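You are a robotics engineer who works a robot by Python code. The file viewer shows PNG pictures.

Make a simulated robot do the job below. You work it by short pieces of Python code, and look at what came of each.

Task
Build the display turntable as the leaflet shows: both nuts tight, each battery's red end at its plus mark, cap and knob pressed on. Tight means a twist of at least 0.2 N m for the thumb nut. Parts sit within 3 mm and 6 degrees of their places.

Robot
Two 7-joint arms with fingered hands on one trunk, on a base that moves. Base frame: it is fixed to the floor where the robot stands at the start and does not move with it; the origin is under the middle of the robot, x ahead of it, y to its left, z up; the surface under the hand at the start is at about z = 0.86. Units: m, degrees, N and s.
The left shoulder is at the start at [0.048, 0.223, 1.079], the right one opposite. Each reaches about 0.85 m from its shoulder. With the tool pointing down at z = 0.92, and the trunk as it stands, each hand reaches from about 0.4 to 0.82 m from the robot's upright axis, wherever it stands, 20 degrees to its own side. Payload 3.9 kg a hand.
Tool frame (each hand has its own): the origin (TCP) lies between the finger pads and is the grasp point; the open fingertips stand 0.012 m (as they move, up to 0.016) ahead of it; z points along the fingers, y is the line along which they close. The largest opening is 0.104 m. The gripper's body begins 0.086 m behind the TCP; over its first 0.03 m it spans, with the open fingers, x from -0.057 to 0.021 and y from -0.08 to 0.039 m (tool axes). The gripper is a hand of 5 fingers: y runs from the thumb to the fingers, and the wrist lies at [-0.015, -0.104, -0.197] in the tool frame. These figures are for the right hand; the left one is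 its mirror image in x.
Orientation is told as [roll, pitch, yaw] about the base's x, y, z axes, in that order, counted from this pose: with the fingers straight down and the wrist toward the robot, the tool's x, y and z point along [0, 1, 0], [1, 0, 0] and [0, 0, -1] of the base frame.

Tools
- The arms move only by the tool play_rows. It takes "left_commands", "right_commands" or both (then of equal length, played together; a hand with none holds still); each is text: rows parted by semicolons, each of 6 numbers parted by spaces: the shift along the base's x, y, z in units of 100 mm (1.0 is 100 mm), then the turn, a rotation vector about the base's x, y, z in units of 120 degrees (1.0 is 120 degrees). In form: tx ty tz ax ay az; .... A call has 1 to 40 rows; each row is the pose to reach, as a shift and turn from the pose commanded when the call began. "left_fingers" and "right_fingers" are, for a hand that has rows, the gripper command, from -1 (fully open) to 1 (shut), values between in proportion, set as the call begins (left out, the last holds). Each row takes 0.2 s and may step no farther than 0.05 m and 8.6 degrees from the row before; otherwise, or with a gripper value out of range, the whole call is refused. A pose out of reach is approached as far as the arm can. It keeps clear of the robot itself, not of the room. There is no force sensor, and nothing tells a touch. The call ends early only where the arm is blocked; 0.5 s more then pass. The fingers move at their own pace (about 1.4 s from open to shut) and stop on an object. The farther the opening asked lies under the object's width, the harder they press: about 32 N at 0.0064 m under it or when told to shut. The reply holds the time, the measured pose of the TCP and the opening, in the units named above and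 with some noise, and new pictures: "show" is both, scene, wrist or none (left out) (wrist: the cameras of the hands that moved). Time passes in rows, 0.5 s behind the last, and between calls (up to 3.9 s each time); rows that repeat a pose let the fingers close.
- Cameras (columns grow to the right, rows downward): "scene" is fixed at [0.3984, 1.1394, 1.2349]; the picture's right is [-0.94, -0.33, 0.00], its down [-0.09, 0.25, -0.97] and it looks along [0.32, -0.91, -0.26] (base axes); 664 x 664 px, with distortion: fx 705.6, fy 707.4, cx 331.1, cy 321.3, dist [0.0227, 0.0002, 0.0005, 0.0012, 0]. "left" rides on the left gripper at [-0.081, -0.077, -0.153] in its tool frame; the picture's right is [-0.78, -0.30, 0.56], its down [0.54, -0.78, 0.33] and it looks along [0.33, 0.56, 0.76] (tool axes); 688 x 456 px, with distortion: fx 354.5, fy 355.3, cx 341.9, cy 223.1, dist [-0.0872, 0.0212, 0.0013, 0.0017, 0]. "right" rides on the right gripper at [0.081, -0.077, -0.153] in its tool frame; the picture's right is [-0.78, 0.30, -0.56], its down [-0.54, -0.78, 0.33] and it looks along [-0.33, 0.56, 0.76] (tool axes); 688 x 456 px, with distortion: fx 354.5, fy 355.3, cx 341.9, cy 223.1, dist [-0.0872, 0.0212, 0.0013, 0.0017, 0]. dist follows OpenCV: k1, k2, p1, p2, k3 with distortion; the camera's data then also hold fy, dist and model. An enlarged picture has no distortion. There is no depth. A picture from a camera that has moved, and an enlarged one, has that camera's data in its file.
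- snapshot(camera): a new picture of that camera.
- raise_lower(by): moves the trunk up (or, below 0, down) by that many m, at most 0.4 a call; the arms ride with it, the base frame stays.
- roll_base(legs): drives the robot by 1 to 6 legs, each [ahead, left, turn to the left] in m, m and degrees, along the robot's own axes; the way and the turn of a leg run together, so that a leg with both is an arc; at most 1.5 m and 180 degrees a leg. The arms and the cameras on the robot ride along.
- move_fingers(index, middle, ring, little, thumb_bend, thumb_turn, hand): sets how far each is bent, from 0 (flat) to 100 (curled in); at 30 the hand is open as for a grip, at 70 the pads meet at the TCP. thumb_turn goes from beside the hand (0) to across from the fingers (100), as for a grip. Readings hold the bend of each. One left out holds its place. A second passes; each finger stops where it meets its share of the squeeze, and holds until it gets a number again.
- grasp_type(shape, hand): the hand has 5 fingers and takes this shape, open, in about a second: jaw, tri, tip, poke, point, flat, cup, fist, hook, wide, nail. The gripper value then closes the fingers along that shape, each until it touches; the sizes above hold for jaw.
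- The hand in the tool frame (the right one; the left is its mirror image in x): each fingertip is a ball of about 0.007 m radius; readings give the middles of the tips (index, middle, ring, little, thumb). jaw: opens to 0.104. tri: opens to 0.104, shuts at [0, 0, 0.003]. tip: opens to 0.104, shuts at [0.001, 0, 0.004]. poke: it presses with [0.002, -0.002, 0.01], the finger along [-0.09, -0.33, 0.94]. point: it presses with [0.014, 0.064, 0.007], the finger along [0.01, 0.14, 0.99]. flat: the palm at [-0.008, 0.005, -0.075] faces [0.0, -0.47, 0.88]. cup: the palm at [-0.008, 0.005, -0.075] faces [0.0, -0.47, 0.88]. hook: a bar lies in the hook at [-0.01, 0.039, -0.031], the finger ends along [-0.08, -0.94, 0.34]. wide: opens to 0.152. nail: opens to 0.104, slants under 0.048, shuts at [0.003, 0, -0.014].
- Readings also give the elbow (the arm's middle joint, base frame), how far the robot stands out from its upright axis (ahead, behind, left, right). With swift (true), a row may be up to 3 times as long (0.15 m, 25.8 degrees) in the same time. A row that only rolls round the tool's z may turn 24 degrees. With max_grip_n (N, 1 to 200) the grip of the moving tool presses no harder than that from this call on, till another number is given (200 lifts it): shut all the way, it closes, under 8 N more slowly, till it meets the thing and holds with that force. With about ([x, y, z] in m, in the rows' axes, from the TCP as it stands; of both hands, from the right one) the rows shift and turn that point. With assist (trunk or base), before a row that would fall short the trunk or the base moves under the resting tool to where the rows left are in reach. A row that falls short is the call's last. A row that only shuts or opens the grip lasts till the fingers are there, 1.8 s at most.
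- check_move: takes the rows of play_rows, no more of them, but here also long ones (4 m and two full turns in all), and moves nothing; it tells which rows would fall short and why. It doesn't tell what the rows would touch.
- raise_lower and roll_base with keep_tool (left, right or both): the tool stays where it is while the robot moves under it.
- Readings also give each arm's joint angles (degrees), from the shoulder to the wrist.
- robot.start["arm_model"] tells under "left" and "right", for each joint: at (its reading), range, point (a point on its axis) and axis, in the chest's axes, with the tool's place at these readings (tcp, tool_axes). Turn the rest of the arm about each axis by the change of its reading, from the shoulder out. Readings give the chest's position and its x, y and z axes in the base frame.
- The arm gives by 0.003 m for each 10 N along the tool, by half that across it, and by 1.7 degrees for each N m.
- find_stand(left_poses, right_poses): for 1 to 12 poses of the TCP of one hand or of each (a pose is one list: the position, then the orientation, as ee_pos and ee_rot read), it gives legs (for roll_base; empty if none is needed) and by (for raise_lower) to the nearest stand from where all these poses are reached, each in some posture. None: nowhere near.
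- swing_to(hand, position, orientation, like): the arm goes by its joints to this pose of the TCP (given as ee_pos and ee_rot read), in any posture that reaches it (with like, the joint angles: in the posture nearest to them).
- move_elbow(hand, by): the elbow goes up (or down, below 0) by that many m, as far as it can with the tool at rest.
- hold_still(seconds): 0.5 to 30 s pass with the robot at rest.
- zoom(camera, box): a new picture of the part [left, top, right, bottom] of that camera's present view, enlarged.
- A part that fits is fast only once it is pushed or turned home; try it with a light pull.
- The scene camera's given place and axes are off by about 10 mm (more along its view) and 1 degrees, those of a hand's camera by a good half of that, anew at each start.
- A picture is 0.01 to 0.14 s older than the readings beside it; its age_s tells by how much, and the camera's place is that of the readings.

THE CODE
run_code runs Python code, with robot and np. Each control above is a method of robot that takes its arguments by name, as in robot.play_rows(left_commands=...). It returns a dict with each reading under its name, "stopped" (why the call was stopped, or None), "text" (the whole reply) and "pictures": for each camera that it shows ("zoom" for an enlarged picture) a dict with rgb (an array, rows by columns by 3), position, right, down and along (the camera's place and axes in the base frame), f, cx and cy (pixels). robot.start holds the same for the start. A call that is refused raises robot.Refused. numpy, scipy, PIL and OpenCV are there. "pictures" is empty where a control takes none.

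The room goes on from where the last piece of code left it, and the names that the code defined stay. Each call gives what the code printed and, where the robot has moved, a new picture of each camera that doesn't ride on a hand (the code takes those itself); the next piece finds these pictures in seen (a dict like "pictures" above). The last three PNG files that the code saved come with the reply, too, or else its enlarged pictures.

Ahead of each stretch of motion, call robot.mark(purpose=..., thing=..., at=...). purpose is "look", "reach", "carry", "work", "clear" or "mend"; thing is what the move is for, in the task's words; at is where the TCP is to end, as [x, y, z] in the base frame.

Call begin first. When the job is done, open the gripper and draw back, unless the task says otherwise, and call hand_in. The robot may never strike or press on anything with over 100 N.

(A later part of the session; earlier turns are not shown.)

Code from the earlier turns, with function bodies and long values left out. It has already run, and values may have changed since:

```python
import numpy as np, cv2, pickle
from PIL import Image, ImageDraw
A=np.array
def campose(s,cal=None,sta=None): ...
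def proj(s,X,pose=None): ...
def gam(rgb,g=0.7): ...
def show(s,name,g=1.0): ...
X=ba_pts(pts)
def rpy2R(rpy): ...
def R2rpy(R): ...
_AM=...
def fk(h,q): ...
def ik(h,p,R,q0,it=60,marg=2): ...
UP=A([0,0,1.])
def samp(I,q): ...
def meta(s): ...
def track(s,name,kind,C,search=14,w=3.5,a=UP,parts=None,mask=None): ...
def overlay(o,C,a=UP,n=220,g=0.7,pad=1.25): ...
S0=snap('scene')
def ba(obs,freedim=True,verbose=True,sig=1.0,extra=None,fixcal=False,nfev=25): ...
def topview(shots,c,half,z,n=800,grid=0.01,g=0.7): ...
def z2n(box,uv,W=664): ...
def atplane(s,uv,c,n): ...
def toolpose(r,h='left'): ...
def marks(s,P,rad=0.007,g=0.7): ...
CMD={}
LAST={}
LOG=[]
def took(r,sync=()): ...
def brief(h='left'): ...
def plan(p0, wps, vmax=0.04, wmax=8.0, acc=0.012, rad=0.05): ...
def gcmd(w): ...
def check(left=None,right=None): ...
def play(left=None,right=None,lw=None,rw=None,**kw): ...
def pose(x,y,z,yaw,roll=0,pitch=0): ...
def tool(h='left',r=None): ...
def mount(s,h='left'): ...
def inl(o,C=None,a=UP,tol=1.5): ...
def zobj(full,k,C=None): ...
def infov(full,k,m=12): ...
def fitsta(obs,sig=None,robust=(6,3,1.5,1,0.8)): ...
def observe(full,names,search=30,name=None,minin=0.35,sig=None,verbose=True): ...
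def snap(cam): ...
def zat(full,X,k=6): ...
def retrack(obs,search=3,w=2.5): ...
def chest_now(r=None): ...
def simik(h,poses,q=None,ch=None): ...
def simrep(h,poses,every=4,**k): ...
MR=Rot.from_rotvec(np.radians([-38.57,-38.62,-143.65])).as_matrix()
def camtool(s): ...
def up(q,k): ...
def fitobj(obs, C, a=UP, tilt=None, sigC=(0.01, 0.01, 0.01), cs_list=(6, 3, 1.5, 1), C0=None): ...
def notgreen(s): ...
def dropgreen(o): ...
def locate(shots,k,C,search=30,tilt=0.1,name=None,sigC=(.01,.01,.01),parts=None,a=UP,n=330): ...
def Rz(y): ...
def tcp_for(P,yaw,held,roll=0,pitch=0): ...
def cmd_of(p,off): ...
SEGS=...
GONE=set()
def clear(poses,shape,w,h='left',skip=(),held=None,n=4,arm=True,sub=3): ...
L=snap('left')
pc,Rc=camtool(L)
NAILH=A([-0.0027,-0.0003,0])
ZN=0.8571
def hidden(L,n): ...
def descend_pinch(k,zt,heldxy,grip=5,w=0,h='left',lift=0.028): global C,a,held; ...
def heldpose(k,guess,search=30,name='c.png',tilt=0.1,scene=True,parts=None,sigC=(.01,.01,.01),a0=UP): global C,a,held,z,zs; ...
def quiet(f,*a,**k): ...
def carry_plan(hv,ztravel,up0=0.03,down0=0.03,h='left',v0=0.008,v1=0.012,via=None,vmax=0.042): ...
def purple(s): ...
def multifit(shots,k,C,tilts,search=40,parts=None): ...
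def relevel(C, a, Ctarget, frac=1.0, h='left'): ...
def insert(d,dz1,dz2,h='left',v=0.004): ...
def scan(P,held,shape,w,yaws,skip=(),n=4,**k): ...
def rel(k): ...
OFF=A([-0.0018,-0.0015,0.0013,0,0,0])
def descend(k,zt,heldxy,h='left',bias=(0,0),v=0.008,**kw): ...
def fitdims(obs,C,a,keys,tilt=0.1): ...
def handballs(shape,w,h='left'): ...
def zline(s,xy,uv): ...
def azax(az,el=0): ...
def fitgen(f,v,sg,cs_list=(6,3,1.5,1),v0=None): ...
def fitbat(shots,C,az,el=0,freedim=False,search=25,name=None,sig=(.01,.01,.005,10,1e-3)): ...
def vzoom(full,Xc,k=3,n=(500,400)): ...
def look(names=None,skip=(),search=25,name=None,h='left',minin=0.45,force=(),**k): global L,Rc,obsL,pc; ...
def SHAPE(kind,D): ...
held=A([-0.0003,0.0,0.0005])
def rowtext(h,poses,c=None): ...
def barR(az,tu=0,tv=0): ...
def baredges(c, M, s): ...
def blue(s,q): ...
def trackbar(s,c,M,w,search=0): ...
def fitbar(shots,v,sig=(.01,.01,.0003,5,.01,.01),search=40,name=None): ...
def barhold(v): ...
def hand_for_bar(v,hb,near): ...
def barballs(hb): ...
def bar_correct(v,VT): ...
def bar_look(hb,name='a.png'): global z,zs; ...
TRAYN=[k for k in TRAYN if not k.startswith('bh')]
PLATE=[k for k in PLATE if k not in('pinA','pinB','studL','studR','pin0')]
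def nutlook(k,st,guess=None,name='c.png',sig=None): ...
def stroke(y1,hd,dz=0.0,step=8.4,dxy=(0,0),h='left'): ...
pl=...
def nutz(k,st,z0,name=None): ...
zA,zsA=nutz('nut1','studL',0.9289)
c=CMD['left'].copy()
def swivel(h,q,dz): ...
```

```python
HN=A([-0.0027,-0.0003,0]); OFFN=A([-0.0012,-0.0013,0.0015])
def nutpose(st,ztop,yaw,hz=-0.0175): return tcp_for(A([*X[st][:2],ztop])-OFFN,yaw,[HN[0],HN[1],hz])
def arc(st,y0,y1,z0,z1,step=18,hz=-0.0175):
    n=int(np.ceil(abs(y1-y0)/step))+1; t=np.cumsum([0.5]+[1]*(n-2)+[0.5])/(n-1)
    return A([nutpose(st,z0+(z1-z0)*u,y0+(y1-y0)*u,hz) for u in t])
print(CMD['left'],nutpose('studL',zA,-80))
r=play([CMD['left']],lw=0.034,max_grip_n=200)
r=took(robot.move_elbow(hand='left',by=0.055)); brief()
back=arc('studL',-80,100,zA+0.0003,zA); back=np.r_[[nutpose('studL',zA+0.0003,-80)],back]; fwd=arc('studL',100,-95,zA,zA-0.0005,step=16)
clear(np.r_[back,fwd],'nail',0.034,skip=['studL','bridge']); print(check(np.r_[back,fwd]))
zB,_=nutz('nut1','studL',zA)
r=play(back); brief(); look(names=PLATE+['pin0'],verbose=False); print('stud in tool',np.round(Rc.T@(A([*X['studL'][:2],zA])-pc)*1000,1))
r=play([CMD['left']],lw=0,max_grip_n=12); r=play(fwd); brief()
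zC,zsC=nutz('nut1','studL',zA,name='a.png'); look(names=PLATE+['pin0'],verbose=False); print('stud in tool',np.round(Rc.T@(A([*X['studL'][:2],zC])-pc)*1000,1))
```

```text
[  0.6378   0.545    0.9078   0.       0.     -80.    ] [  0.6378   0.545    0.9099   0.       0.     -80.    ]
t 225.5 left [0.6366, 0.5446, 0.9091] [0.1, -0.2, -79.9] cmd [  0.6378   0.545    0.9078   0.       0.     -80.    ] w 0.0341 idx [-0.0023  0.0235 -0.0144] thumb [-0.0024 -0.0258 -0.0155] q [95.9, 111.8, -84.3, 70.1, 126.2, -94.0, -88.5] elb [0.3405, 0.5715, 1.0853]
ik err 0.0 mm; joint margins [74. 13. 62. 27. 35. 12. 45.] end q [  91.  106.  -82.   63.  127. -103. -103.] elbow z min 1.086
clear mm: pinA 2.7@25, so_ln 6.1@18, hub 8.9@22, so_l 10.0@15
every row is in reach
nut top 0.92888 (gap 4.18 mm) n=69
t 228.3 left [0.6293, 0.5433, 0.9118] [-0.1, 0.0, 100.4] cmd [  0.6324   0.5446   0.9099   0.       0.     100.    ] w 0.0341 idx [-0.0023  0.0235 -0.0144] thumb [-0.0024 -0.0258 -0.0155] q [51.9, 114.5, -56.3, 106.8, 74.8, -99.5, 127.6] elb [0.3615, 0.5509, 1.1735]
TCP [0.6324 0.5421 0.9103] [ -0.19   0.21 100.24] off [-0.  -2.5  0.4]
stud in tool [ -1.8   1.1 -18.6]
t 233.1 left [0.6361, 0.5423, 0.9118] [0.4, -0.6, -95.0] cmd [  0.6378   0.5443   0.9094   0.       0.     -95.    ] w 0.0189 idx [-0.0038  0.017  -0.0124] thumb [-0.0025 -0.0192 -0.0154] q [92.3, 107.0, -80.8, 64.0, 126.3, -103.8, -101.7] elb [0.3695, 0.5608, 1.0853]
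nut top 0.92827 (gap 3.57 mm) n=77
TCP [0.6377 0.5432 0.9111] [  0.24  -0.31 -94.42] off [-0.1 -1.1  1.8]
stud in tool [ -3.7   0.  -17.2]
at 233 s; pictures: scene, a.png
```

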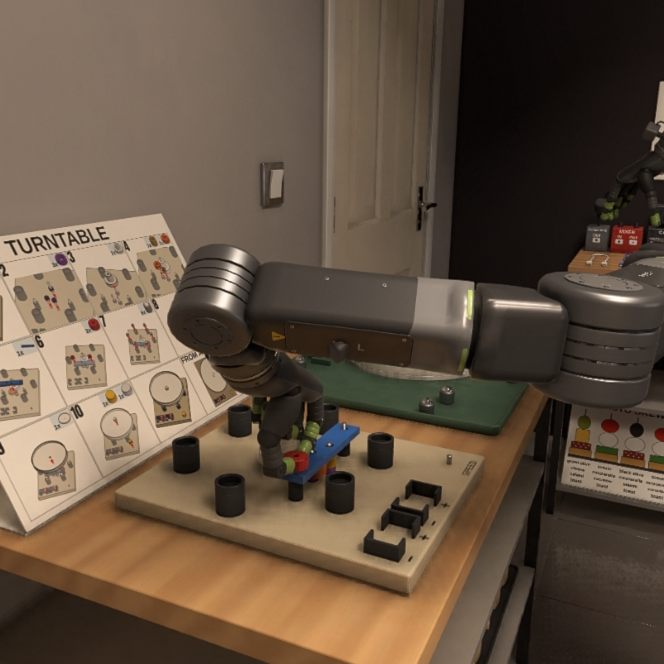

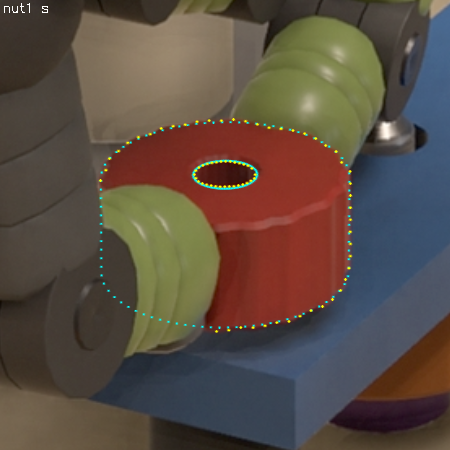

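```python
def cycle(k,st,zt,y0,y1,grip=12,hz=-0.0168,step=16,wopen=0.034,name=None):
    c=CMD['left'].copy(); play([c],lw=wopen,max_grip_n=200)
    back=np.r_[[nutpose(st,zt+0.0004,c[5],hz)],arc(st,c[5],y0,zt+0.0004,zt+0.0003,hz=hz,step=20)]
    play(back); play([CMD['left']],lw=0,max_grip_n=grip); w0=LAST['left_gripper_width']
    play(arc(st,y0,y1,zt+0.0003,zt-(y0-y1)/360*0.001,step=step,hz=hz))
    zt2,zs=nutz(k,st,zt-0.0004,name=name); print('  sank %.2f mm for %d deg; width %.4f -> %.4f; yaw %.1f'%((zt-zt2)*1000,y0-y1,w0,LAST['left_gripper_width'],LAST['left_ee_rot'][2]),LAST['left_joint angles'])
    return zt2
zt=zC
for i in range(3):
    z2=cycle('nut1','studL',zt,100,-95,name='a.png'); ok=zt-z2>0.00035; zt=z2
    if not ok or LAST.get('stopped'): break
look(names=PLATE+['pin0'],verbose=False); print('stud in tool',np.round(Rc.T@(A([*X['studL'][:2],zt])-pc)*1000,1))
```

```text
nut top 0.92777 (gap 3.07 mm) n=74
  sank 0.50 mm for 195 deg; width 0.0207 -> 0.0201; yaw -94.7 [91.2, 107.2, -80.6, 64.3, 127.1, -103.0, -101.8]
nut top 0.92725 (gap 2.55 mm) n=78
  sank 0.52 mm for 195 deg; width 0.0211 -> 0.0195; yaw -95.0 [91.1, 106.8, -80.6, 63.7, 127.2, -103.5, -102.0]
nut top 0.92670 (gap 2.00 mm) n=77
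  sank 0.55 mm for 195 deg; width 0.0212 -> 0.0185; yaw -94.8 [90.7, 107.0, -80.5, 64.1, 127.1, -103.1, -102.0]
TCP [0.6374 0.543  0.9099] [  0.23  -0.4  -94.91] off [-0.4 -1.2  1.5]
stud in tool [ -3.5  -0.  -16.8]
at 261 s; pictures: scene, a.png
```

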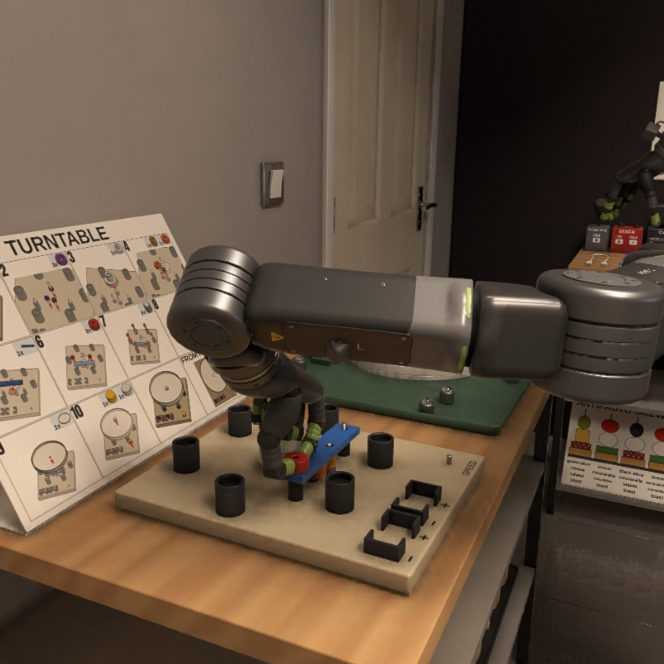

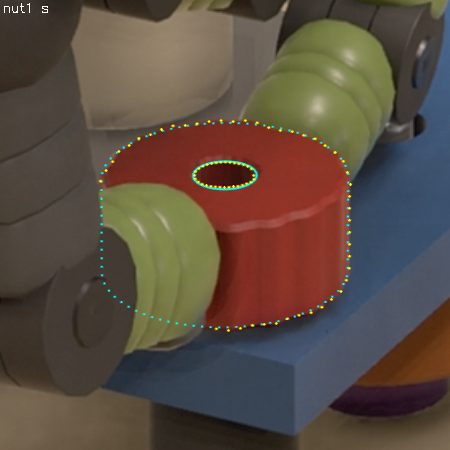

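```python
for i in range(2):
    z2=cycle('nut1','studL',zt,100,-95,name='a.png',hz=-0.0165); ok=zt-z2>0.00035; zt=z2
    if not ok or LAST.get('stopped'): break
look(names=PLATE+['pin0'],verbose=False); print('stud in tool',np.round(Rc.T@(A([*X['studL'][:2],zt])-pc)*1000,1))
show(zat(L,A([*X['studL'][:2],zt-0.005]),4),'b.png',.7)
```

```text
nut top 0.92622 (gap 1.52 mm) n=72
  sank 0.48 mm for 195 deg; width 0.0206 -> 0.0187; yaw -95.0 [90.8, 107.2, -80.6, 64.3, 127.2, -102.8, -102.3]
nut top 0.92563 (gap 0.93 mm) n=77
  sank 0.59 mm for 195 deg; width 0.0217 -> 0.0199; yaw -95.0 [91.0, 107.0, -80.6, 63.9, 127.4, -103.3, -102.5]
TCP [0.6382 0.5427 0.9096] [  0.44  -0.67 -94.31] off [ 0.4 -1.5  2. ]
stud in tool [ -4.2  -0.3 -16. ]
at 280 s; pictures: scene, a.png, b.png
```

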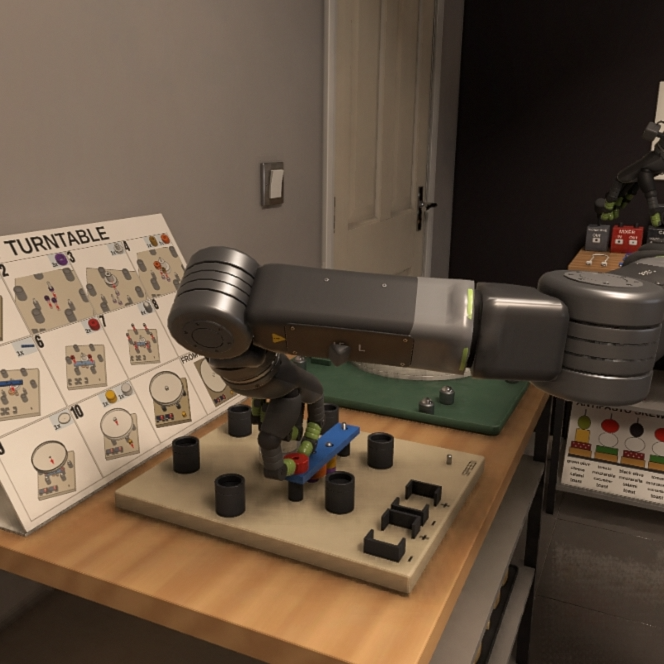

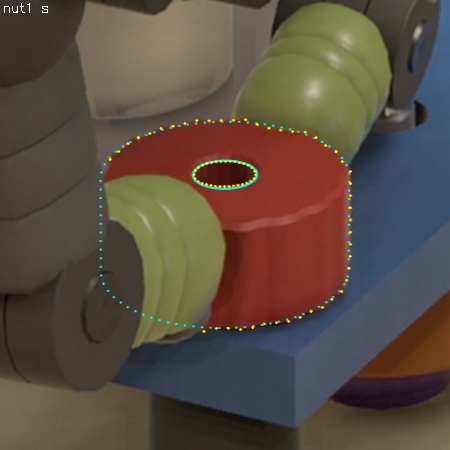

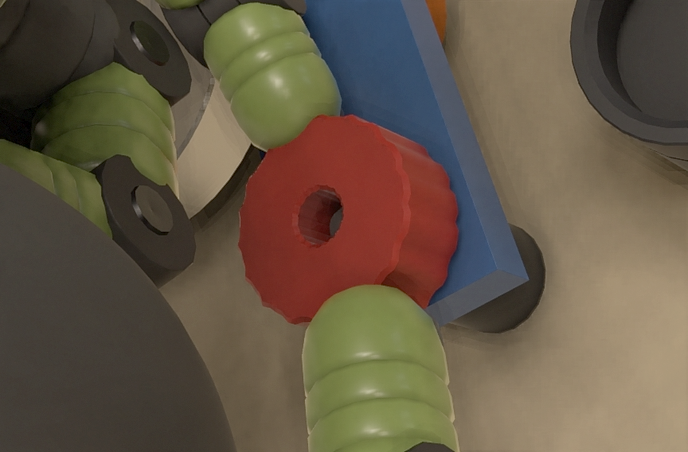

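```python
def flute(k,st,zt,name=None):
    # phase of the nut's flutes in the base frame, from the left camera
    global L,pc,Rc
    look(names=PLATE+['pin0'],verbose=False); G=A([*X[st][:2],zt]); z=zobj(L,k,G); C=G
    for se,w in ((14,4),(0,3)):
        o=dropgreen(track(z,k,'nut',C,search=se,w=w)); C,a_,sd=fitobj([o],C,UP,None,(.01,.01,.0001),(6,3,1.5),G)
    th=np.radians(np.arange(0,360,0.5)); rr=np.arange(11.2,14.2,0.1)*1e-3
    P=C+np.stack([np.cos(th)[:,None]*rr,np.sin(th)[:,None]*rr,np.full((len(th),len(rr)),-0.0005)],-1)
    I=samp(np.sqrt(z['rgb'].astype(np.float32)),proj(z,P)); red=I[...,0]-0.5*(I[...,1]+I[...,2])
    v=campose(z)[0]-C; back=np.cos(th-np.arctan2(v[1],v[0]))<0.1
    prof=np.clip(red/np.maximum(np.median(red[:,:4],axis=1,keepdims=True),.5),0,1).sum(1)*0.1; ok=back&(red[:,:4].min(1)>1.2)&(red[:,-3:].max(1)<1.0)
    from scipy.ndimage import gaussian_filter1d as g1
    d=(prof-g1(prof*ok,16,mode='wrap')/np.maximum(g1(ok*1.0,16,mode='wrap'),1e-3))*ok
    sp={n:(d*np.exp(1j*n*th)).sum()/max(ok.sum(),1) for n in (16,18,20,22,24)}
    if name: show(z,name,.7)
    return sp,R2rpy(Rc)[2]
def twist():
    t=A(LAST['left_fingertips']); return (t[0,0]-t[4,0])*1000
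sp,yw=flute('nut1','studL',zt); print({n:round(abs(v),3) for n,v in sp.items()})
NF=max(sp,key=lambda n:abs(sp[n]))
def phase(k,st,zt,name=None):
    sp,yw=flute(k,st,zt,name); ph=np.degrees(np.angle(sp[NF]))/NF; per=360/NF
    print('  yaw %.1f flute phase %.1f, against hand %.1f (amp %.2f); finger twist %.1f mm; width %.4f'%(yw,ph%per,(ph-yw)%per,abs(sp[NF]),twist(),LAST['left_gripper_width'])); return ph%per,(ph-yw)%per
def regrip(st,zt,y0,grip,hz=-0.0168):
    c=CMD['left'].copy(); play([c],lw=0.034,max_grip_n=200)
    play(np.r_[[nutpose(st,zt+0.0003,c[5],hz)],arc(st,c[5],y0,zt+0.0003,zt+0.0002,hz=hz,step=20)]); play([CMD['left']],lw=0,max_grip_n=grip)
regrip('studL',zt,100,12); p0=phase('nut1','studL',zt)
for y in (50,0,-50,-95):
    y0=CMD['left'][5]; z2=zt-(y0-y)/360*0.001; play(arc('studL',y0,y,zt+0.0002,z2+0.0002,step=16,hz=-0.0168)); zt=z2
    p=phase('nut1','studL',zt,'b.png'); dp=(p[1]-p0[1]+180/NF)%(360/NF)-180/NF
    if abs(dp)>4 or abs(twist())>2.5: print('change',dp); break
    p0=p
zt,_=nutz('nut1','studL',zt,name='a.png')
```

```text
TCP [0.6382 0.5427 0.9096] [  0.44  -0.67 -94.31] off [ 0.4 -1.5  1.9]
{16: np.float64(0.039), 18: np.float64(0.05), 20: np.float64(0.058), 22: np.float64(0.066), 24: np.float64(0.07)}
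TCP [0.6313 0.5433 0.9083] [  0.09   0.41 100.32] off [-1.1 -1.4  0.7]
  yaw 100.3 flute phase 5.8, against hand 10.5 (amp 0.02); finger twist -0.7 mm; width 0.0204
TCP [0.6316 0.5454 0.9086] [-0.16 -0.03 50.19] off [-1.6 -1.4  1.3]
  yaw 50.2 flute phase 3.1, against hand 12.9 (amp 0.08); finger twist -0.1 mm; width 0.0185
TCP [0.6339 0.5463 0.9088] [-0.22  0.1  -0.08] off [-1.5 -1.2  1.5]
  yaw -0.1 flute phase 12.3, against hand 12.4 (amp 0.08); finger twist -0.1 mm; width 0.0183
TCP [0.6365 0.5454 0.9086] [  0.1   -0.11 -49.62] off [-0.9 -0.9  1.5]
  yaw -49.6 flute phase 5.8, against hand 10.4 (amp 0.05); finger twist 1.1 mm; width 0.0183
TCP [0.6385 0.5427 0.9089] [  0.22   0.07 -94.85] off [ 0.7 -1.5  1.9]
  yaw -94.8 flute phase 0.1, against hand 5.0 (amp 0.09); finger twist 2.8 mm; width 0.0183
change -5.472674372746425
nut top 0.92522 (gap 0.52 mm) n=78
at 292 s; pictures: scene, b.png, a.png
```

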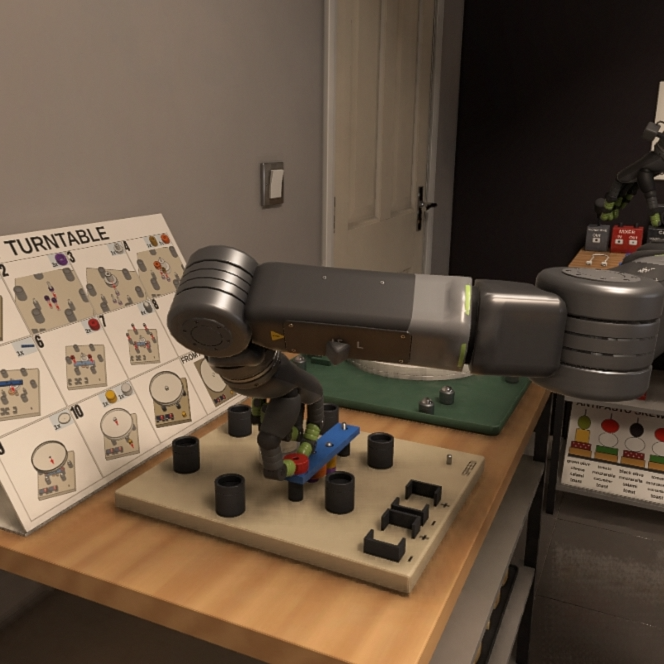

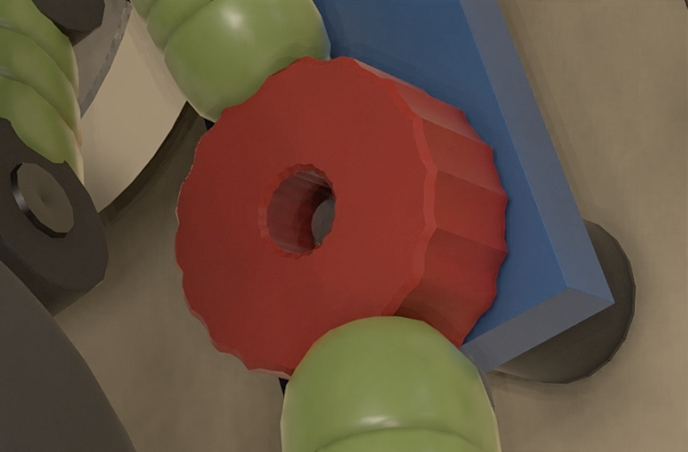

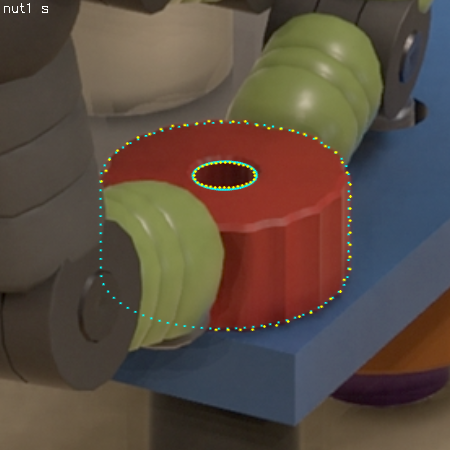

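```python
def unwrap(k,st,zt,s=None):
    if s is None:
        look(names=PLATE+['pin0'],verbose=False); s=zobj(L,k,A([*X[st][:2],zt]))
    G=A([*X[st][:2],zt]); C=G
    for se,w in ((14,4),(0,3)):
        o=dropgreen(track(s,k,'nut',C,search=se,w=w)); C,a_,sd=fitobj([o],C,UP,None,(.01,.01,.0001),(6,3,1.5),G)
    th=np.radians(np.arange(0,360,0.4)); rr=np.arange(10.5,14.5,0.05)*1e-3
    P=C+np.stack([np.cos(th)[None]*rr[:,None],np.sin(th)[None]*rr[:,None],np.full((len(rr),len(th)),-0.0003)],-1)
    top=samp(s['rgb'].astype(np.float32),proj(s,P))
    zz=-np.arange(0.5,10.5,0.2)*1e-3
    P=C+np.stack([np.cos(th)[None]*0.0127+0*zz[:,None],np.sin(th)[None]*0.0127+0*zz[:,None],zz[:,None]+0*th[None]],-1)
    side=samp(s['rgb'].astype(np.float32),proj(s,P)); v=campose(s)[0]-C; face=np.cos(th-np.arctan2(v[1],v[0]))
    return top,side,face,th
top,side,face,th=unwrap('nut1','studL',zt)
t2,s2,f2,_=unwrap('nut1','studL',zt,zat(S0,A([*X['studL'][:2],zt])))
Image.fromarray(gam(np.clip(np.concatenate([top,side*(face>0.1)[None,:,None],t2,s2*(f2>0.1)[None,:,None]])*1.5,0,255).astype(np.uint8))).save('a.png')
```

```text
TCP [0.6385 0.5427 0.9089] [  0.22   0.07 -94.85] off [ 0.7 -1.5  1.9]
at 292 s; pictures: a.png
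```

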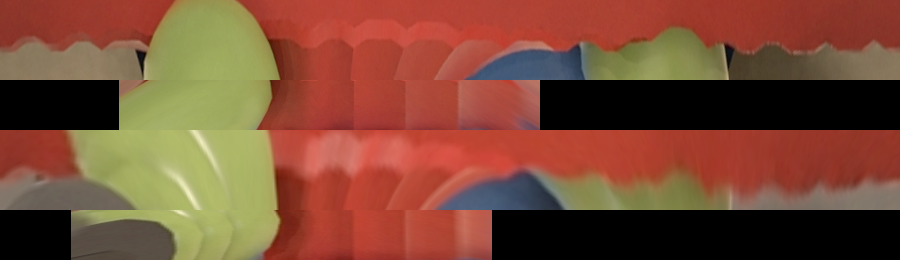

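```python
from scipy.ndimage import gaussian_filter1d as g1
from scipy.signal import find_peaks
def ridges(k,st,zt,s=None):
    top,side,face,th=unwrap(k,st,zt,s); sub=side[8:35]; red=((sub[...,0]>1.7*sub[...,1])&(sub[...,0]>1.7*sub[...,2])).mean(0)>0.95
    red=cv2.erode(red.astype(np.uint8)[None],np.ones((1,13),np.uint8))[0]>0
    b=np.log(sub.sum(2)+10).mean(0); d=np.abs(g1(b,1.2,order=1,mode='wrap')-g1(b,8,order=1,mode='wrap'))*(face>0.3)*red
    pk,_=find_peaks(d,height=0.0015,distance=38); return np.round(np.degrees(th[pk]),1),side*(face>0.1)[None,:,None]
STRIPS=[]
def tstate(k,st,zt):
    v,t=quiet(ridges,k,st,zt); rg,strip=v; yw=R2rpy(Rc)[2]; STRIPS.append(np.roll(strip,-int(round((yw-230+0)/0.4)),axis=1)[:,:450])
    print('  cmd %.0f yaw %.1f ridges'%(CMD['left'][5],yw),rg,'against hand',np.round((rg-yw)%360,1),'twist %.1f width %.4f'%(twist(),LAST['left_gripper_width'])); return rg
def strips(name):
    Image.fromarray(gam(np.clip(np.concatenate(STRIPS)*1.6,0,255).astype(np.uint8))).resize((900,len(STRIPS)*70)).save(name)
def platecheck():
    out=[]
    for k in ('so_fl','so_l','so_fr'):
        o=track(zat(S0,X[k]-[0,0,.015]),k,'so',X[k],search=8,w=3); C,a_,sd=fitobj([o],X[k],UP,None,(.01,.01,.00003)); out.append((k,np.round((C-X[k])[:2]*1000,1),round(float(inl(o,C)),2)))
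    print('  plate',out)
tstate('nut1','studL',zt); platecheck()
regrip('studL',zt,55,28); tstate('nut1','studL',zt)
for y in (43,31):
    play(arc('studL',CMD['left'][5],y,zt+0.0002,zt+0.0002,step=8,hz=-0.0168)); tstate('nut1','studL',zt)
platecheck(); strips('a.png'); show(zobj(L,'nut1',A([*X['studL'][:2],zt])),'b.png',.7)
```

```text
cmd -95 yaw -94.8 ridges [111.2 141.2 162.  183.2 204. ] against hand [206.  236.  256.8 278.  298.8] twist 2.8 width 0.0183
  plate [('so_fl', array([ 0., -0.]), 0.77), ('so_l', array([ 0. , -0.1]), 0.71), ('so_fr', array([-0., -0.]), 0.71)]
  cmd 55 yaw 55.1 ridges [266.4 286.  305.2 334.4 350. ] against hand [211.3 230.9 250.1 279.3 294.9] twist -1.2 width 0.0190
  cmd 43 yaw 44.0 ridges [263.2 278.4 301.6 330.8] against hand [219.2 234.4 257.6 286.8] twist 2.3 width 0.0188
  cmd 31 yaw 32.6 ridges [252.8 275.2 290.8 320.4] against hand [220.2 242.6 258.2 287.8] twist 2.3 width 0.0186
  plate [('so_fl', array([ 0., -0.]), 0.77), ('so_l', array([ 0., -0.]), 0.81), ('so_fr', array([ 0.1, -0.1]), 0.6)]
at 299 s; pictures: scene, a.png, b.png
```

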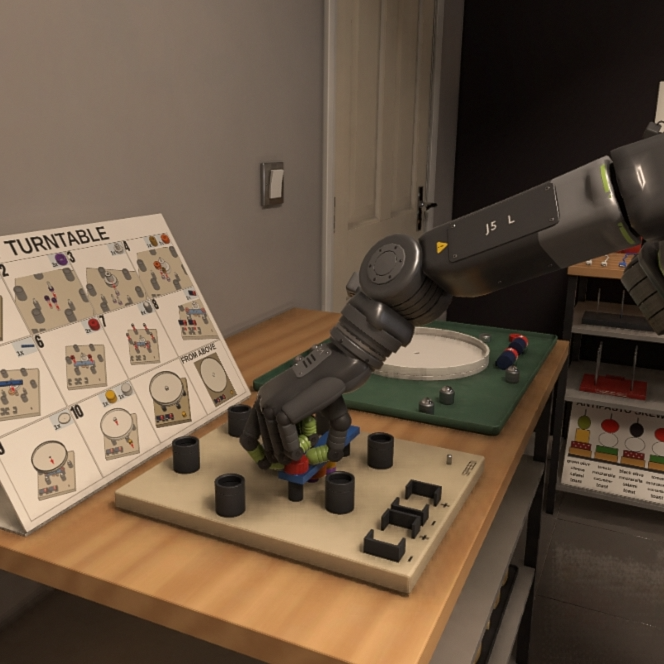

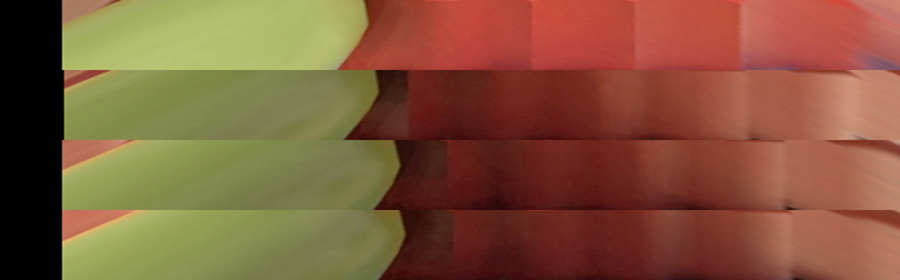

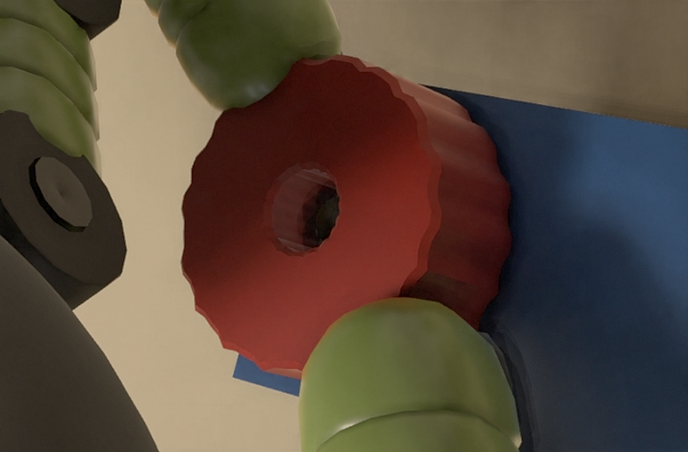

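```python
for r_ in LOG[-8:]: print(r_['time_s'],r_['left_ee_pos'],r_['left_ee_rot'],r_['left_joint angles'],r_['left_fingertips'][0],r_['left_fingertips'][4])
look(names=PLATE+['pin0']); y1=R2rpy(Rc); n1=R2rpy(L['R']@MR.T); rg1=tstate('nut1','studL',zt)
play([CMD['left']],lw=0.034,max_grip_n=200); brief()
look(names=PLATE+['pin0']); y2=R2rpy(Rc); n2=R2rpy(L['R']@MR.T); rg2=tstate('nut1','studL',zt)
print('spring-back',y2-y1,n2-n1); zt,_=nutz('nut1','studL',zt,name='a.png')
```

```text
289.0 [0.633, 0.547, 0.9095] [-0.2, 0.0, -0.1] [66.3, 135.0, -79.2, 107.5, 105.9, -35.5, 3.2] [-0.0023, 0.0169, -0.0135] [-0.0022, -0.0199, -0.0152]
290.5 [0.6348, 0.5462, 0.9097] [0.0, -0.5, -50.1] [88.9, 122.7, -82.7, 84.4, 127.5, -71.4, -63.2] [-0.0023, 0.0169, -0.0135] [-0.0034, -0.0189, -0.0148]
291.7 [0.6375, 0.544, 0.9102] [0.2, -0.1, -94.9] [89.2, 107.1, -79.8, 64.3, 127.5, -102.4, -102.2] [-0.0023, 0.0169, -0.0135] [-0.0051, -0.0192, -0.0152]
293.2 [0.6365, 0.5444, 0.9089] [0.1, 0.0, -94.9] [89.2, 107.1, -79.8, 64.3, 127.4, -102.5, -102.1] [-0.0015, 0.0236, -0.0137] [-0.0021, -0.0248, -0.015]
295.9 [0.633, 0.5457, 0.9108] [-0.2, -0.3, 55.3] [51.3, 131.0, -66.3, 117.6, 68.6, -60.8, 93.6] [-0.0015, 0.0236, -0.0137] [-0.0021, -0.0248, -0.015]
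297.4 [0.6322, 0.5455, 0.9094] [-0.2, -0.2, 55.0] [51.3, 131.0, -66.3, 117.6, 68.9, -60.7, 93.3] [-0.0022, 0.0169, -0.0126] [-0.001, -0.019, -0.015]
298.4 [0.6309, 0.5468, 0.9098] [0.1, -0.1, 43.1] [53.5, 133.6, -69.8, 117.6, 69.6, -51.4, 80.7] [-0.0022, 0.0169, -0.0126] [-0.0045, -0.0182, -0.015]
299.3 [0.6314, 0.5471, 0.9098] [-0.3, -0.3, 31.5] [55.6, 135.6, -73.2, 116.4, 73.7, -42.0, 65.5] [-0.0022, 0.0169, -0.0126] [-0.0045, -0.0182, -0.015]
left inliers {'pin0': 0.58, 'so_fl': 0.78}
  sta mm [ 3.3 -0.3 -0.3] deg [0.07 0.19 1.13]
TCP [0.6324 0.5463 0.9088] [-0.06  0.03 32.55] off [-1.6 -1.   1.7]
  cmd 31 yaw 32.6 ridges [252.8 275.2 292.8 320.4] against hand [220.2 242.6 260.2 287.8] twist 2.3 width 0.0186
t 300.9 left [0.6321, 0.5475, 0.9089] [-0.2, -0.4, 31.3] cmd [ 0.634   0.5473  0.9071  0.      0.     31.    ] w 0.0343 idx [-0.0026  0.0236 -0.0136] thumb [-0.0016 -0.025  -0.0148] q [55.7, 135.6, -73.3, 116.6, 73.3, -41.8, 65.6] elb [0.2593, 0.5407, 1.2281]
left inliers {'pin0': 0.58, 'so_fl': 0.78}
  sta mm [ 1.  -1.8  0.2] deg [-0.06 -0.09  0.09]
TCP [0.6321 0.5453 0.9081] [-0.33 -0.29 31.34] off [-1.9 -2.   1. ]
  cmd 31 yaw 31.3 ridges [189.2 206.  225.6 252.4 272.4 290.8 320.8] against hand [157.9 174.7 194.3 221.1 241.1 259.5 289.5] twist -1.0 width 0.0343
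spring-back [-0.2736 -0.3141 -1.2088] [-0.0182 -0.1441 -0.1709]
nut top 0.92506 (gap 0.36 mm) n=42
at 301 s; pictures: scene, a.png
```

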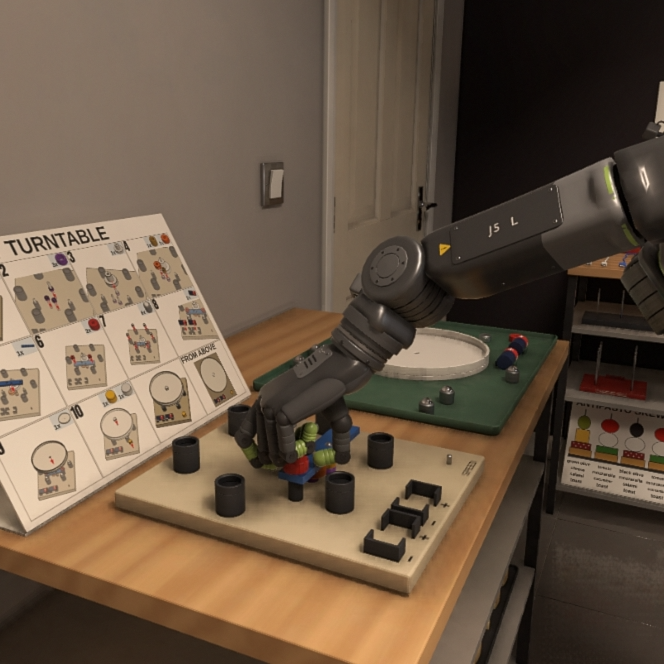

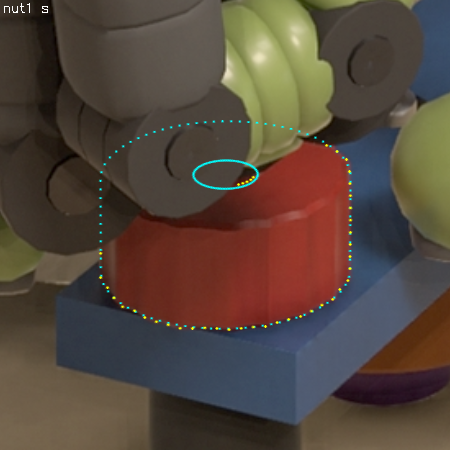

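```python
STRIPS.clear()
def tstate(k,st,zt):
    v,t=quiet(ridges,k,st,zt); rg,strip=v; yw=R2rpy(Rc)[2]; STRIPS.append(np.roll(strip,-int(round((yw-230+0)/0.4)),axis=1)[:,:450])
    lag=(LAST['left_ee_rot'][2]-CMD['left'][5]+180)%360-180
    print('  cmd %.0f lag enc %.1f cam %.1f ridges'%(CMD['left'][5],lag,(yw-CMD['left'][5]+180)%360-180),rg,'against hand',np.round((rg-yw)%360,1),'twist %.1f width %.4f'%(twist(),LAST['left_gripper_width'])); return lag
def platemoved():
    v,t=quiet(platecheck); print(t); return max(abs(float(x)) for s in t.split('array([')[1:] for x in s.split('])')[0].split(','))>0.6
play([nutpose('studL',zt+0.0002,31,-0.0170)],lw=0,max_grip_n=30); play([CMD['left']]); tstate('nut1','studL',zt)
for y in (17,7,-3,-13):
    play(arc('studL',CMD['left'][5],y,zt+0.0002,zt+0.0002,step=7,hz=-0.0170)); lag=tstate('nut1','studL',zt)
    if lag>=0.9 or platemoved(): break
strips('a.png'); zt,_=nutz('nut1','studL',zt,name='b.png')
```

```text
cmd 31 lag enc 0.2 cam 0.4 ridges [234.4 252.  270.  290.4 320. ] against hand [203.  220.6 238.6 259.  288.6] twist -0.7 width 0.0190
  cmd 17 lag enc 0.2 cam 0.8 ridges [222.8 242.  263.6 286.8 303.2] against hand [205.  224.2 245.8 269.  285.4] twist 1.6 width 0.0186
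plate [('so_fl', array([ 0., -0.]), 0.76), ('so_l', array([ 0. , -0.1]), 0.7), ('so_fr', array([-0.1, -0. ]), 0.59)]
  cmd 7 lag enc 0.5 cam 1.4 ridges [214.  244.  263.6 279.2 296. ] against hand [205.6 235.6 255.2 270.8 287.6] twist 1.6 width 0.0186
plate [('so_fl', array([ 0., -0.]), 0.78), ('so_l', array([ 0., -0.]), 0.78), ('so_fr', array([-0.1, -0.1]), 0.62)]
  cmd -3 lag enc 0.5 cam 0.9 ridges [204.  225.2 244.8 269.2 288. ] against hand [206.1 227.3 246.9 271.3 290.1] twist 2.2 width 0.0184
plate [('so_fl', array([ 0., -0.]), 0.78), ('so_l', array([ 0., -0.]), 0.8), ('so_fr', array([-0.1, -0.1]), 0.58)]
  cmd -13 lag enc 0.7 cam 1.7 ridges [194.4 216.4 243.2 260.4 280. ] against hand [205.7 227.7 254.5 271.7 291.3] twist 3.3 width 0.0183
plate [('so_fl', array([ 0. , -0.1]), 0.81), ('so_l', array([ 0. , -0.1]), 0.79), ('so_fr', array([-0.1, -0. ]), 0.47)]
nut top 0.92517 (gap 0.47 mm) n=78
at 307 s; pictures: scene, a.png, b.png
```

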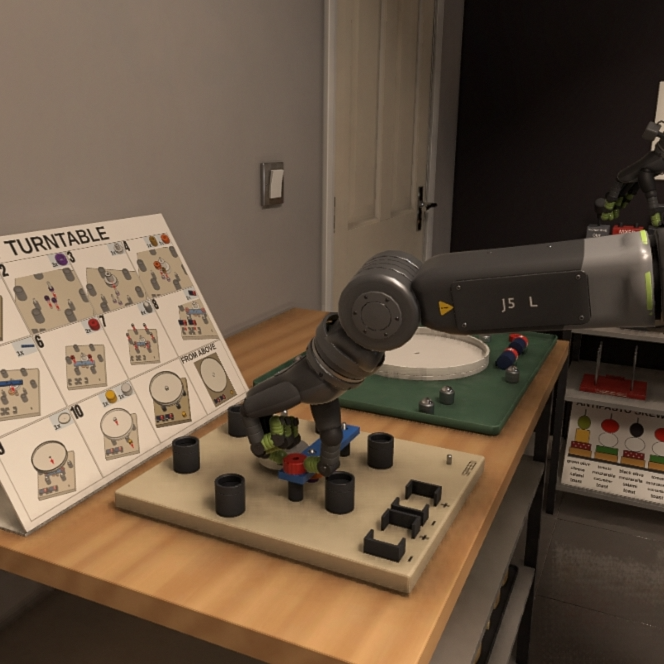

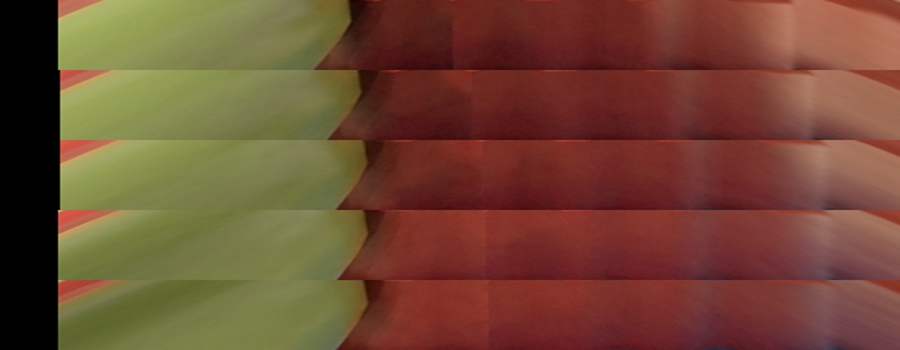

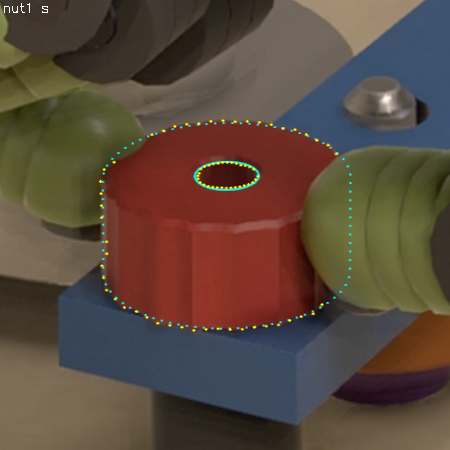

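```python
for y in (-25,-37):
    play(arc('studL',CMD['left'][5],y,zt+0.0002,zt+0.0002,step=7,hz=-0.0170)); lag=tstate('nut1','studL',zt)
    if platemoved() or lag>=1.2: break
strips('a.png'); zt,_=nutz('nut1','studL',zt,name='b.png'); brief()
```

```text
cmd -25 lag enc 0.4 cam 0.9 ridges [176.4 195.2 210.4 234.  255.6] against hand [200.5 219.3 234.5 258.1 279.7] twist 1.0 width 0.0180
plate [('so_fl', array([ 0., -0.]), 0.78), ('so_l', array([ 0., -0.]), 0.72), ('so_fr', array([-0.1, -0.1]), 0.39)]
  cmd -37 lag enc 0.5 cam 0.7 ridges [162.4 180.8 207.6 230.8 246.4] against hand [198.7 217.1 243.9 267.1 282.7] twist 0.2 width 0.0174
plate [('so_fl', array([ 0., -0.]), 0.78), ('so_l', array([ 0. , -0.1]), 0.74), ('so_fr', array([ 0.1, -0.4]), 0.41)]
nut top 0.92513 (gap 0.43 mm) n=71
t 308.7 left [0.6367, 0.5475, 0.9102] [0.1, -0.6, -36.5] cmd [  0.637    0.5468   0.9069   0.       0.     -37.    ] w 0.0174 idx [-0.0023  0.0163 -0.0129] thumb [-0.0025 -0.018  -0.0139] q [87.4, 126.6, -82.8, 90.7, 123.4, -62.0, -49.2] elb [0.2609, 0.574, 1.1115]
at 309 s; pictures: scene, a.png, b.png
```

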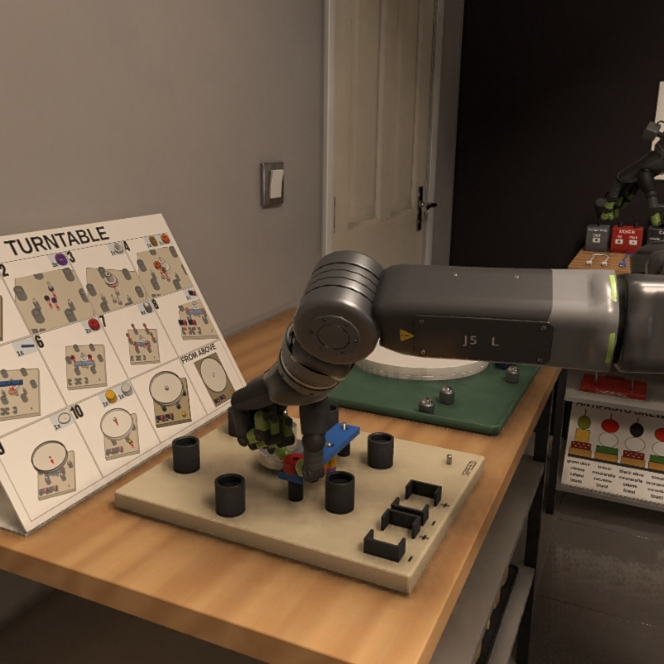

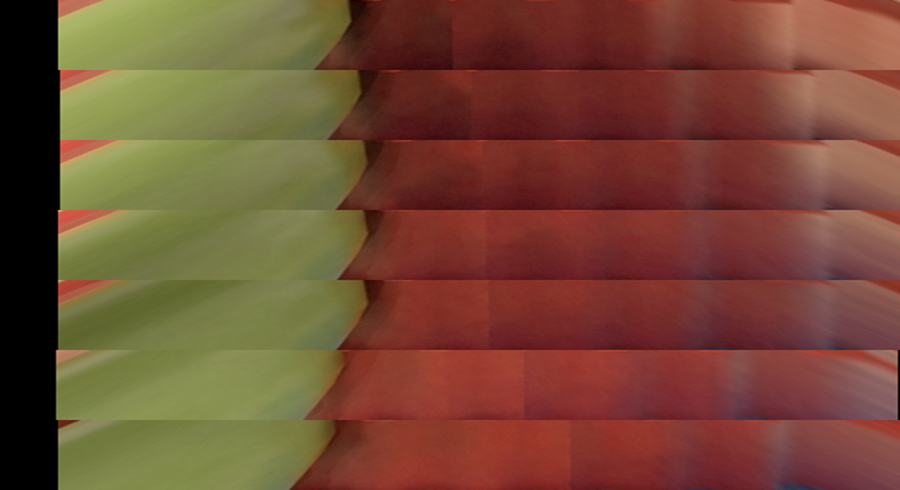

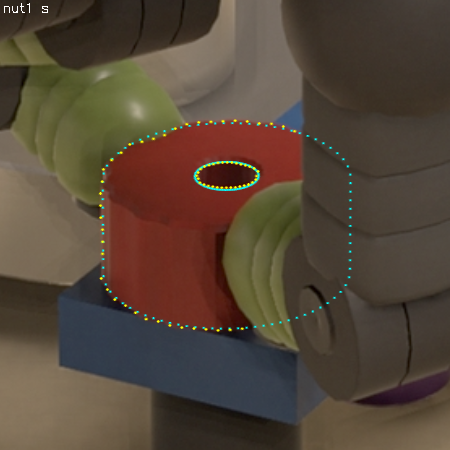

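```python
robot.mark(purpose='clear',thing='first red nut',at=[0.636,0.546,0.96])
play([CMD['left']],lw=0.034,max_grip_n=200); brief()
X['nut1']=A([*X['studL'][:2],0.9252]); GONE.discard('nut1'); TRAYN=[k for k in TRAYN if k!='nut1']
SEGS['wall_right']=((.778,-.264),(.415,-.225),.002,.876)
print(X['nut2'],X['cap']); scan([*X['nut2'][:2],ZN+0.0005],NAILH,'nail',0.034,list(range(-210,-150,10))+list(range(-50,20,10)),skip=['nut2'])
```

```text
t 310.3 left [0.6342, 0.5476, 0.9083] [-0.2, -0.4, -37.2] cmd [  0.637    0.5468   0.9069   0.       0.     -37.    ] w 0.0342 idx [-0.0012  0.0243 -0.0141] thumb [-0.0017 -0.0245 -0.0148] q [87.5, 126.5, -82.9, 90.8, 123.4, -62.5, -49.4] elb [0.2609, 0.574, 1.1115]
[ 0.4842 -0.1954  0.8756] [ 0.5404 -0.1789  0.8754]
-210 clear mm: floor 0.1@0, wall_right 4.7@0, wall_near 19.3@0, bat2 20.7@0
-200 clear mm: floor 0.1@0, wall_right 9.7@0, wall_near 16.9@0, cap 17.0@0
-190 clear mm: floor 0.1@0, wall_right 6.9@0, cap 8.9@0, wall_near 15.7@0
-180 clear mm: floor 0.1@0, cap 1.2@0, wall_right 5.6@0, wall_near 15.8@0
-170 clear mm: cap -4.8@0, floor 0.1@0, wall_right 5.6@0, wall_near 17.1@0
-160 clear mm: cap -6.2@0, floor 0.1@0, wall_right 4.5@0, wall_near 19.7@0
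-50 clear mm: wall_right -1.5@0, floor 0.1@0, bat2 0.1@0, cap 10.6@0
-40 clear mm: floor 0.1@0, wall_right 4.4@0, cap 7.6@0, bat2 8.7@0
-30 clear mm: floor 0.1@0, cap 6.7@0, wall_right 10.9@0, wall_near 16.2@0
-20 clear mm: floor 0.1@0, cap 7.3@0, bat2 11.1@0, wall_near 13.2@0
-10 clear mm: floor 0.1@0, bat2 5.5@0, cap 6.5@0, wall_near 11.4@0
0 clear mm: floor 0.1@0, cap 1.9@0, bat2 2.3@0, wall_near 11.1@0
10 clear mm: cap -2.2@0, floor 0.1@0, bat2 1.6@0, wall_near 12.2@0
at 310 s; pictures: scene
```

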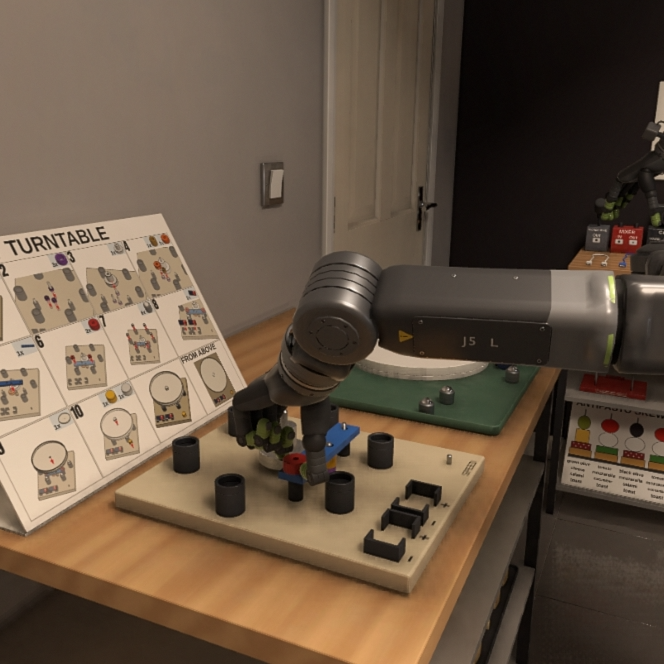

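```python
g=tcp_for([*X['nut2'][:2],ZN],-27,NAILH)-OFF; hv=g+[0,0,0.026,0,0,0]
pl=carry_plan(hv,0.97,up0=0.04,down0=0.025,v0=0.016,v1=0.015,via=[(pose(0.66,0.14,0.97,-35),0.042,0.25)]); m=clear(pl,'nail',0.034,skip=['bridge','nut1']); t=check(pl); print(len(pl),t); o=simrep('left',pl,5)
if t.startswith('every') and m>0.0:
    robot.mark(purpose='reach',thing='second red nut',at=list(g[:3]))
    r=play(pl); brief(); look(force=['nut2'],name='a.png',minin=0.2); rel('nut2'); show(L,'b.png',.8)
```

```text
ik err 3.6 mm; joint margins [80. 19. 66. 13. 41.  0. 83.] end q [  84.    9.  -76.  108.   42. -108.   89.] elbow z min 0.995
clear mm: nut2 15.9@25, studL 16.2@0, hub 18.2@0, bat2 19.0@25
26 every row is in reach
4 [ 81. 128. -69. 103. 120. -63. -32.] err 0.0 elbow [0.256 0.571 1.137]
9 [ 63. 112. -46. 125.  98. -56.  15.] err 0.0 elbow [0.354 0.558 1.152]
14 [  68.   58.  -34.  131.   64. -103.   52.] err 0.0 elbow [0.555 0.398 1.002]
19 [  88.   22.  -61.  120.   53. -115.   80.] err 3.1 elbow [0.591 0.185 1.033]
24 [  84.    8.  -75.  108.   43. -109.   88.] err 0.0 elbow [0.563 0.113 1.008]
25 [  84.    9.  -76.  108.   42. -108.   89.] err 0.0 elbow [0.562 0.115 1.004]
t 316.6 left [0.4854, -0.1917, 0.8846] [0.1, -0.2, -26.7] cmd [  0.4875  -0.1916   0.8818   0.       0.     -27.    ] w 0.0342 idx [-0.0012  0.0243 -0.0141] thumb [-0.0017 -0.0245 -0.0148] q [100.3, 10.0, -91.6, 109.4, 55.7, -96.2, 101.3] elb [0.5735, 0.1139, 1.0931]
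left inliers {'nut2': 0.73, 'knob': 0.97, 'ball3': 0.53}
  sta mm [-1.1 -0.7 -0.4] deg [-0.09  0.02  0.05]
TCP [ 0.4857 -0.1931  0.8836] [  0.3   -0.16 -26.74] off [-1.9 -1.5  1.8]
nut2 in tool mm [-2.7 -0.3  8. ]
at 317 s; pictures: scene, a.png, b.png
```

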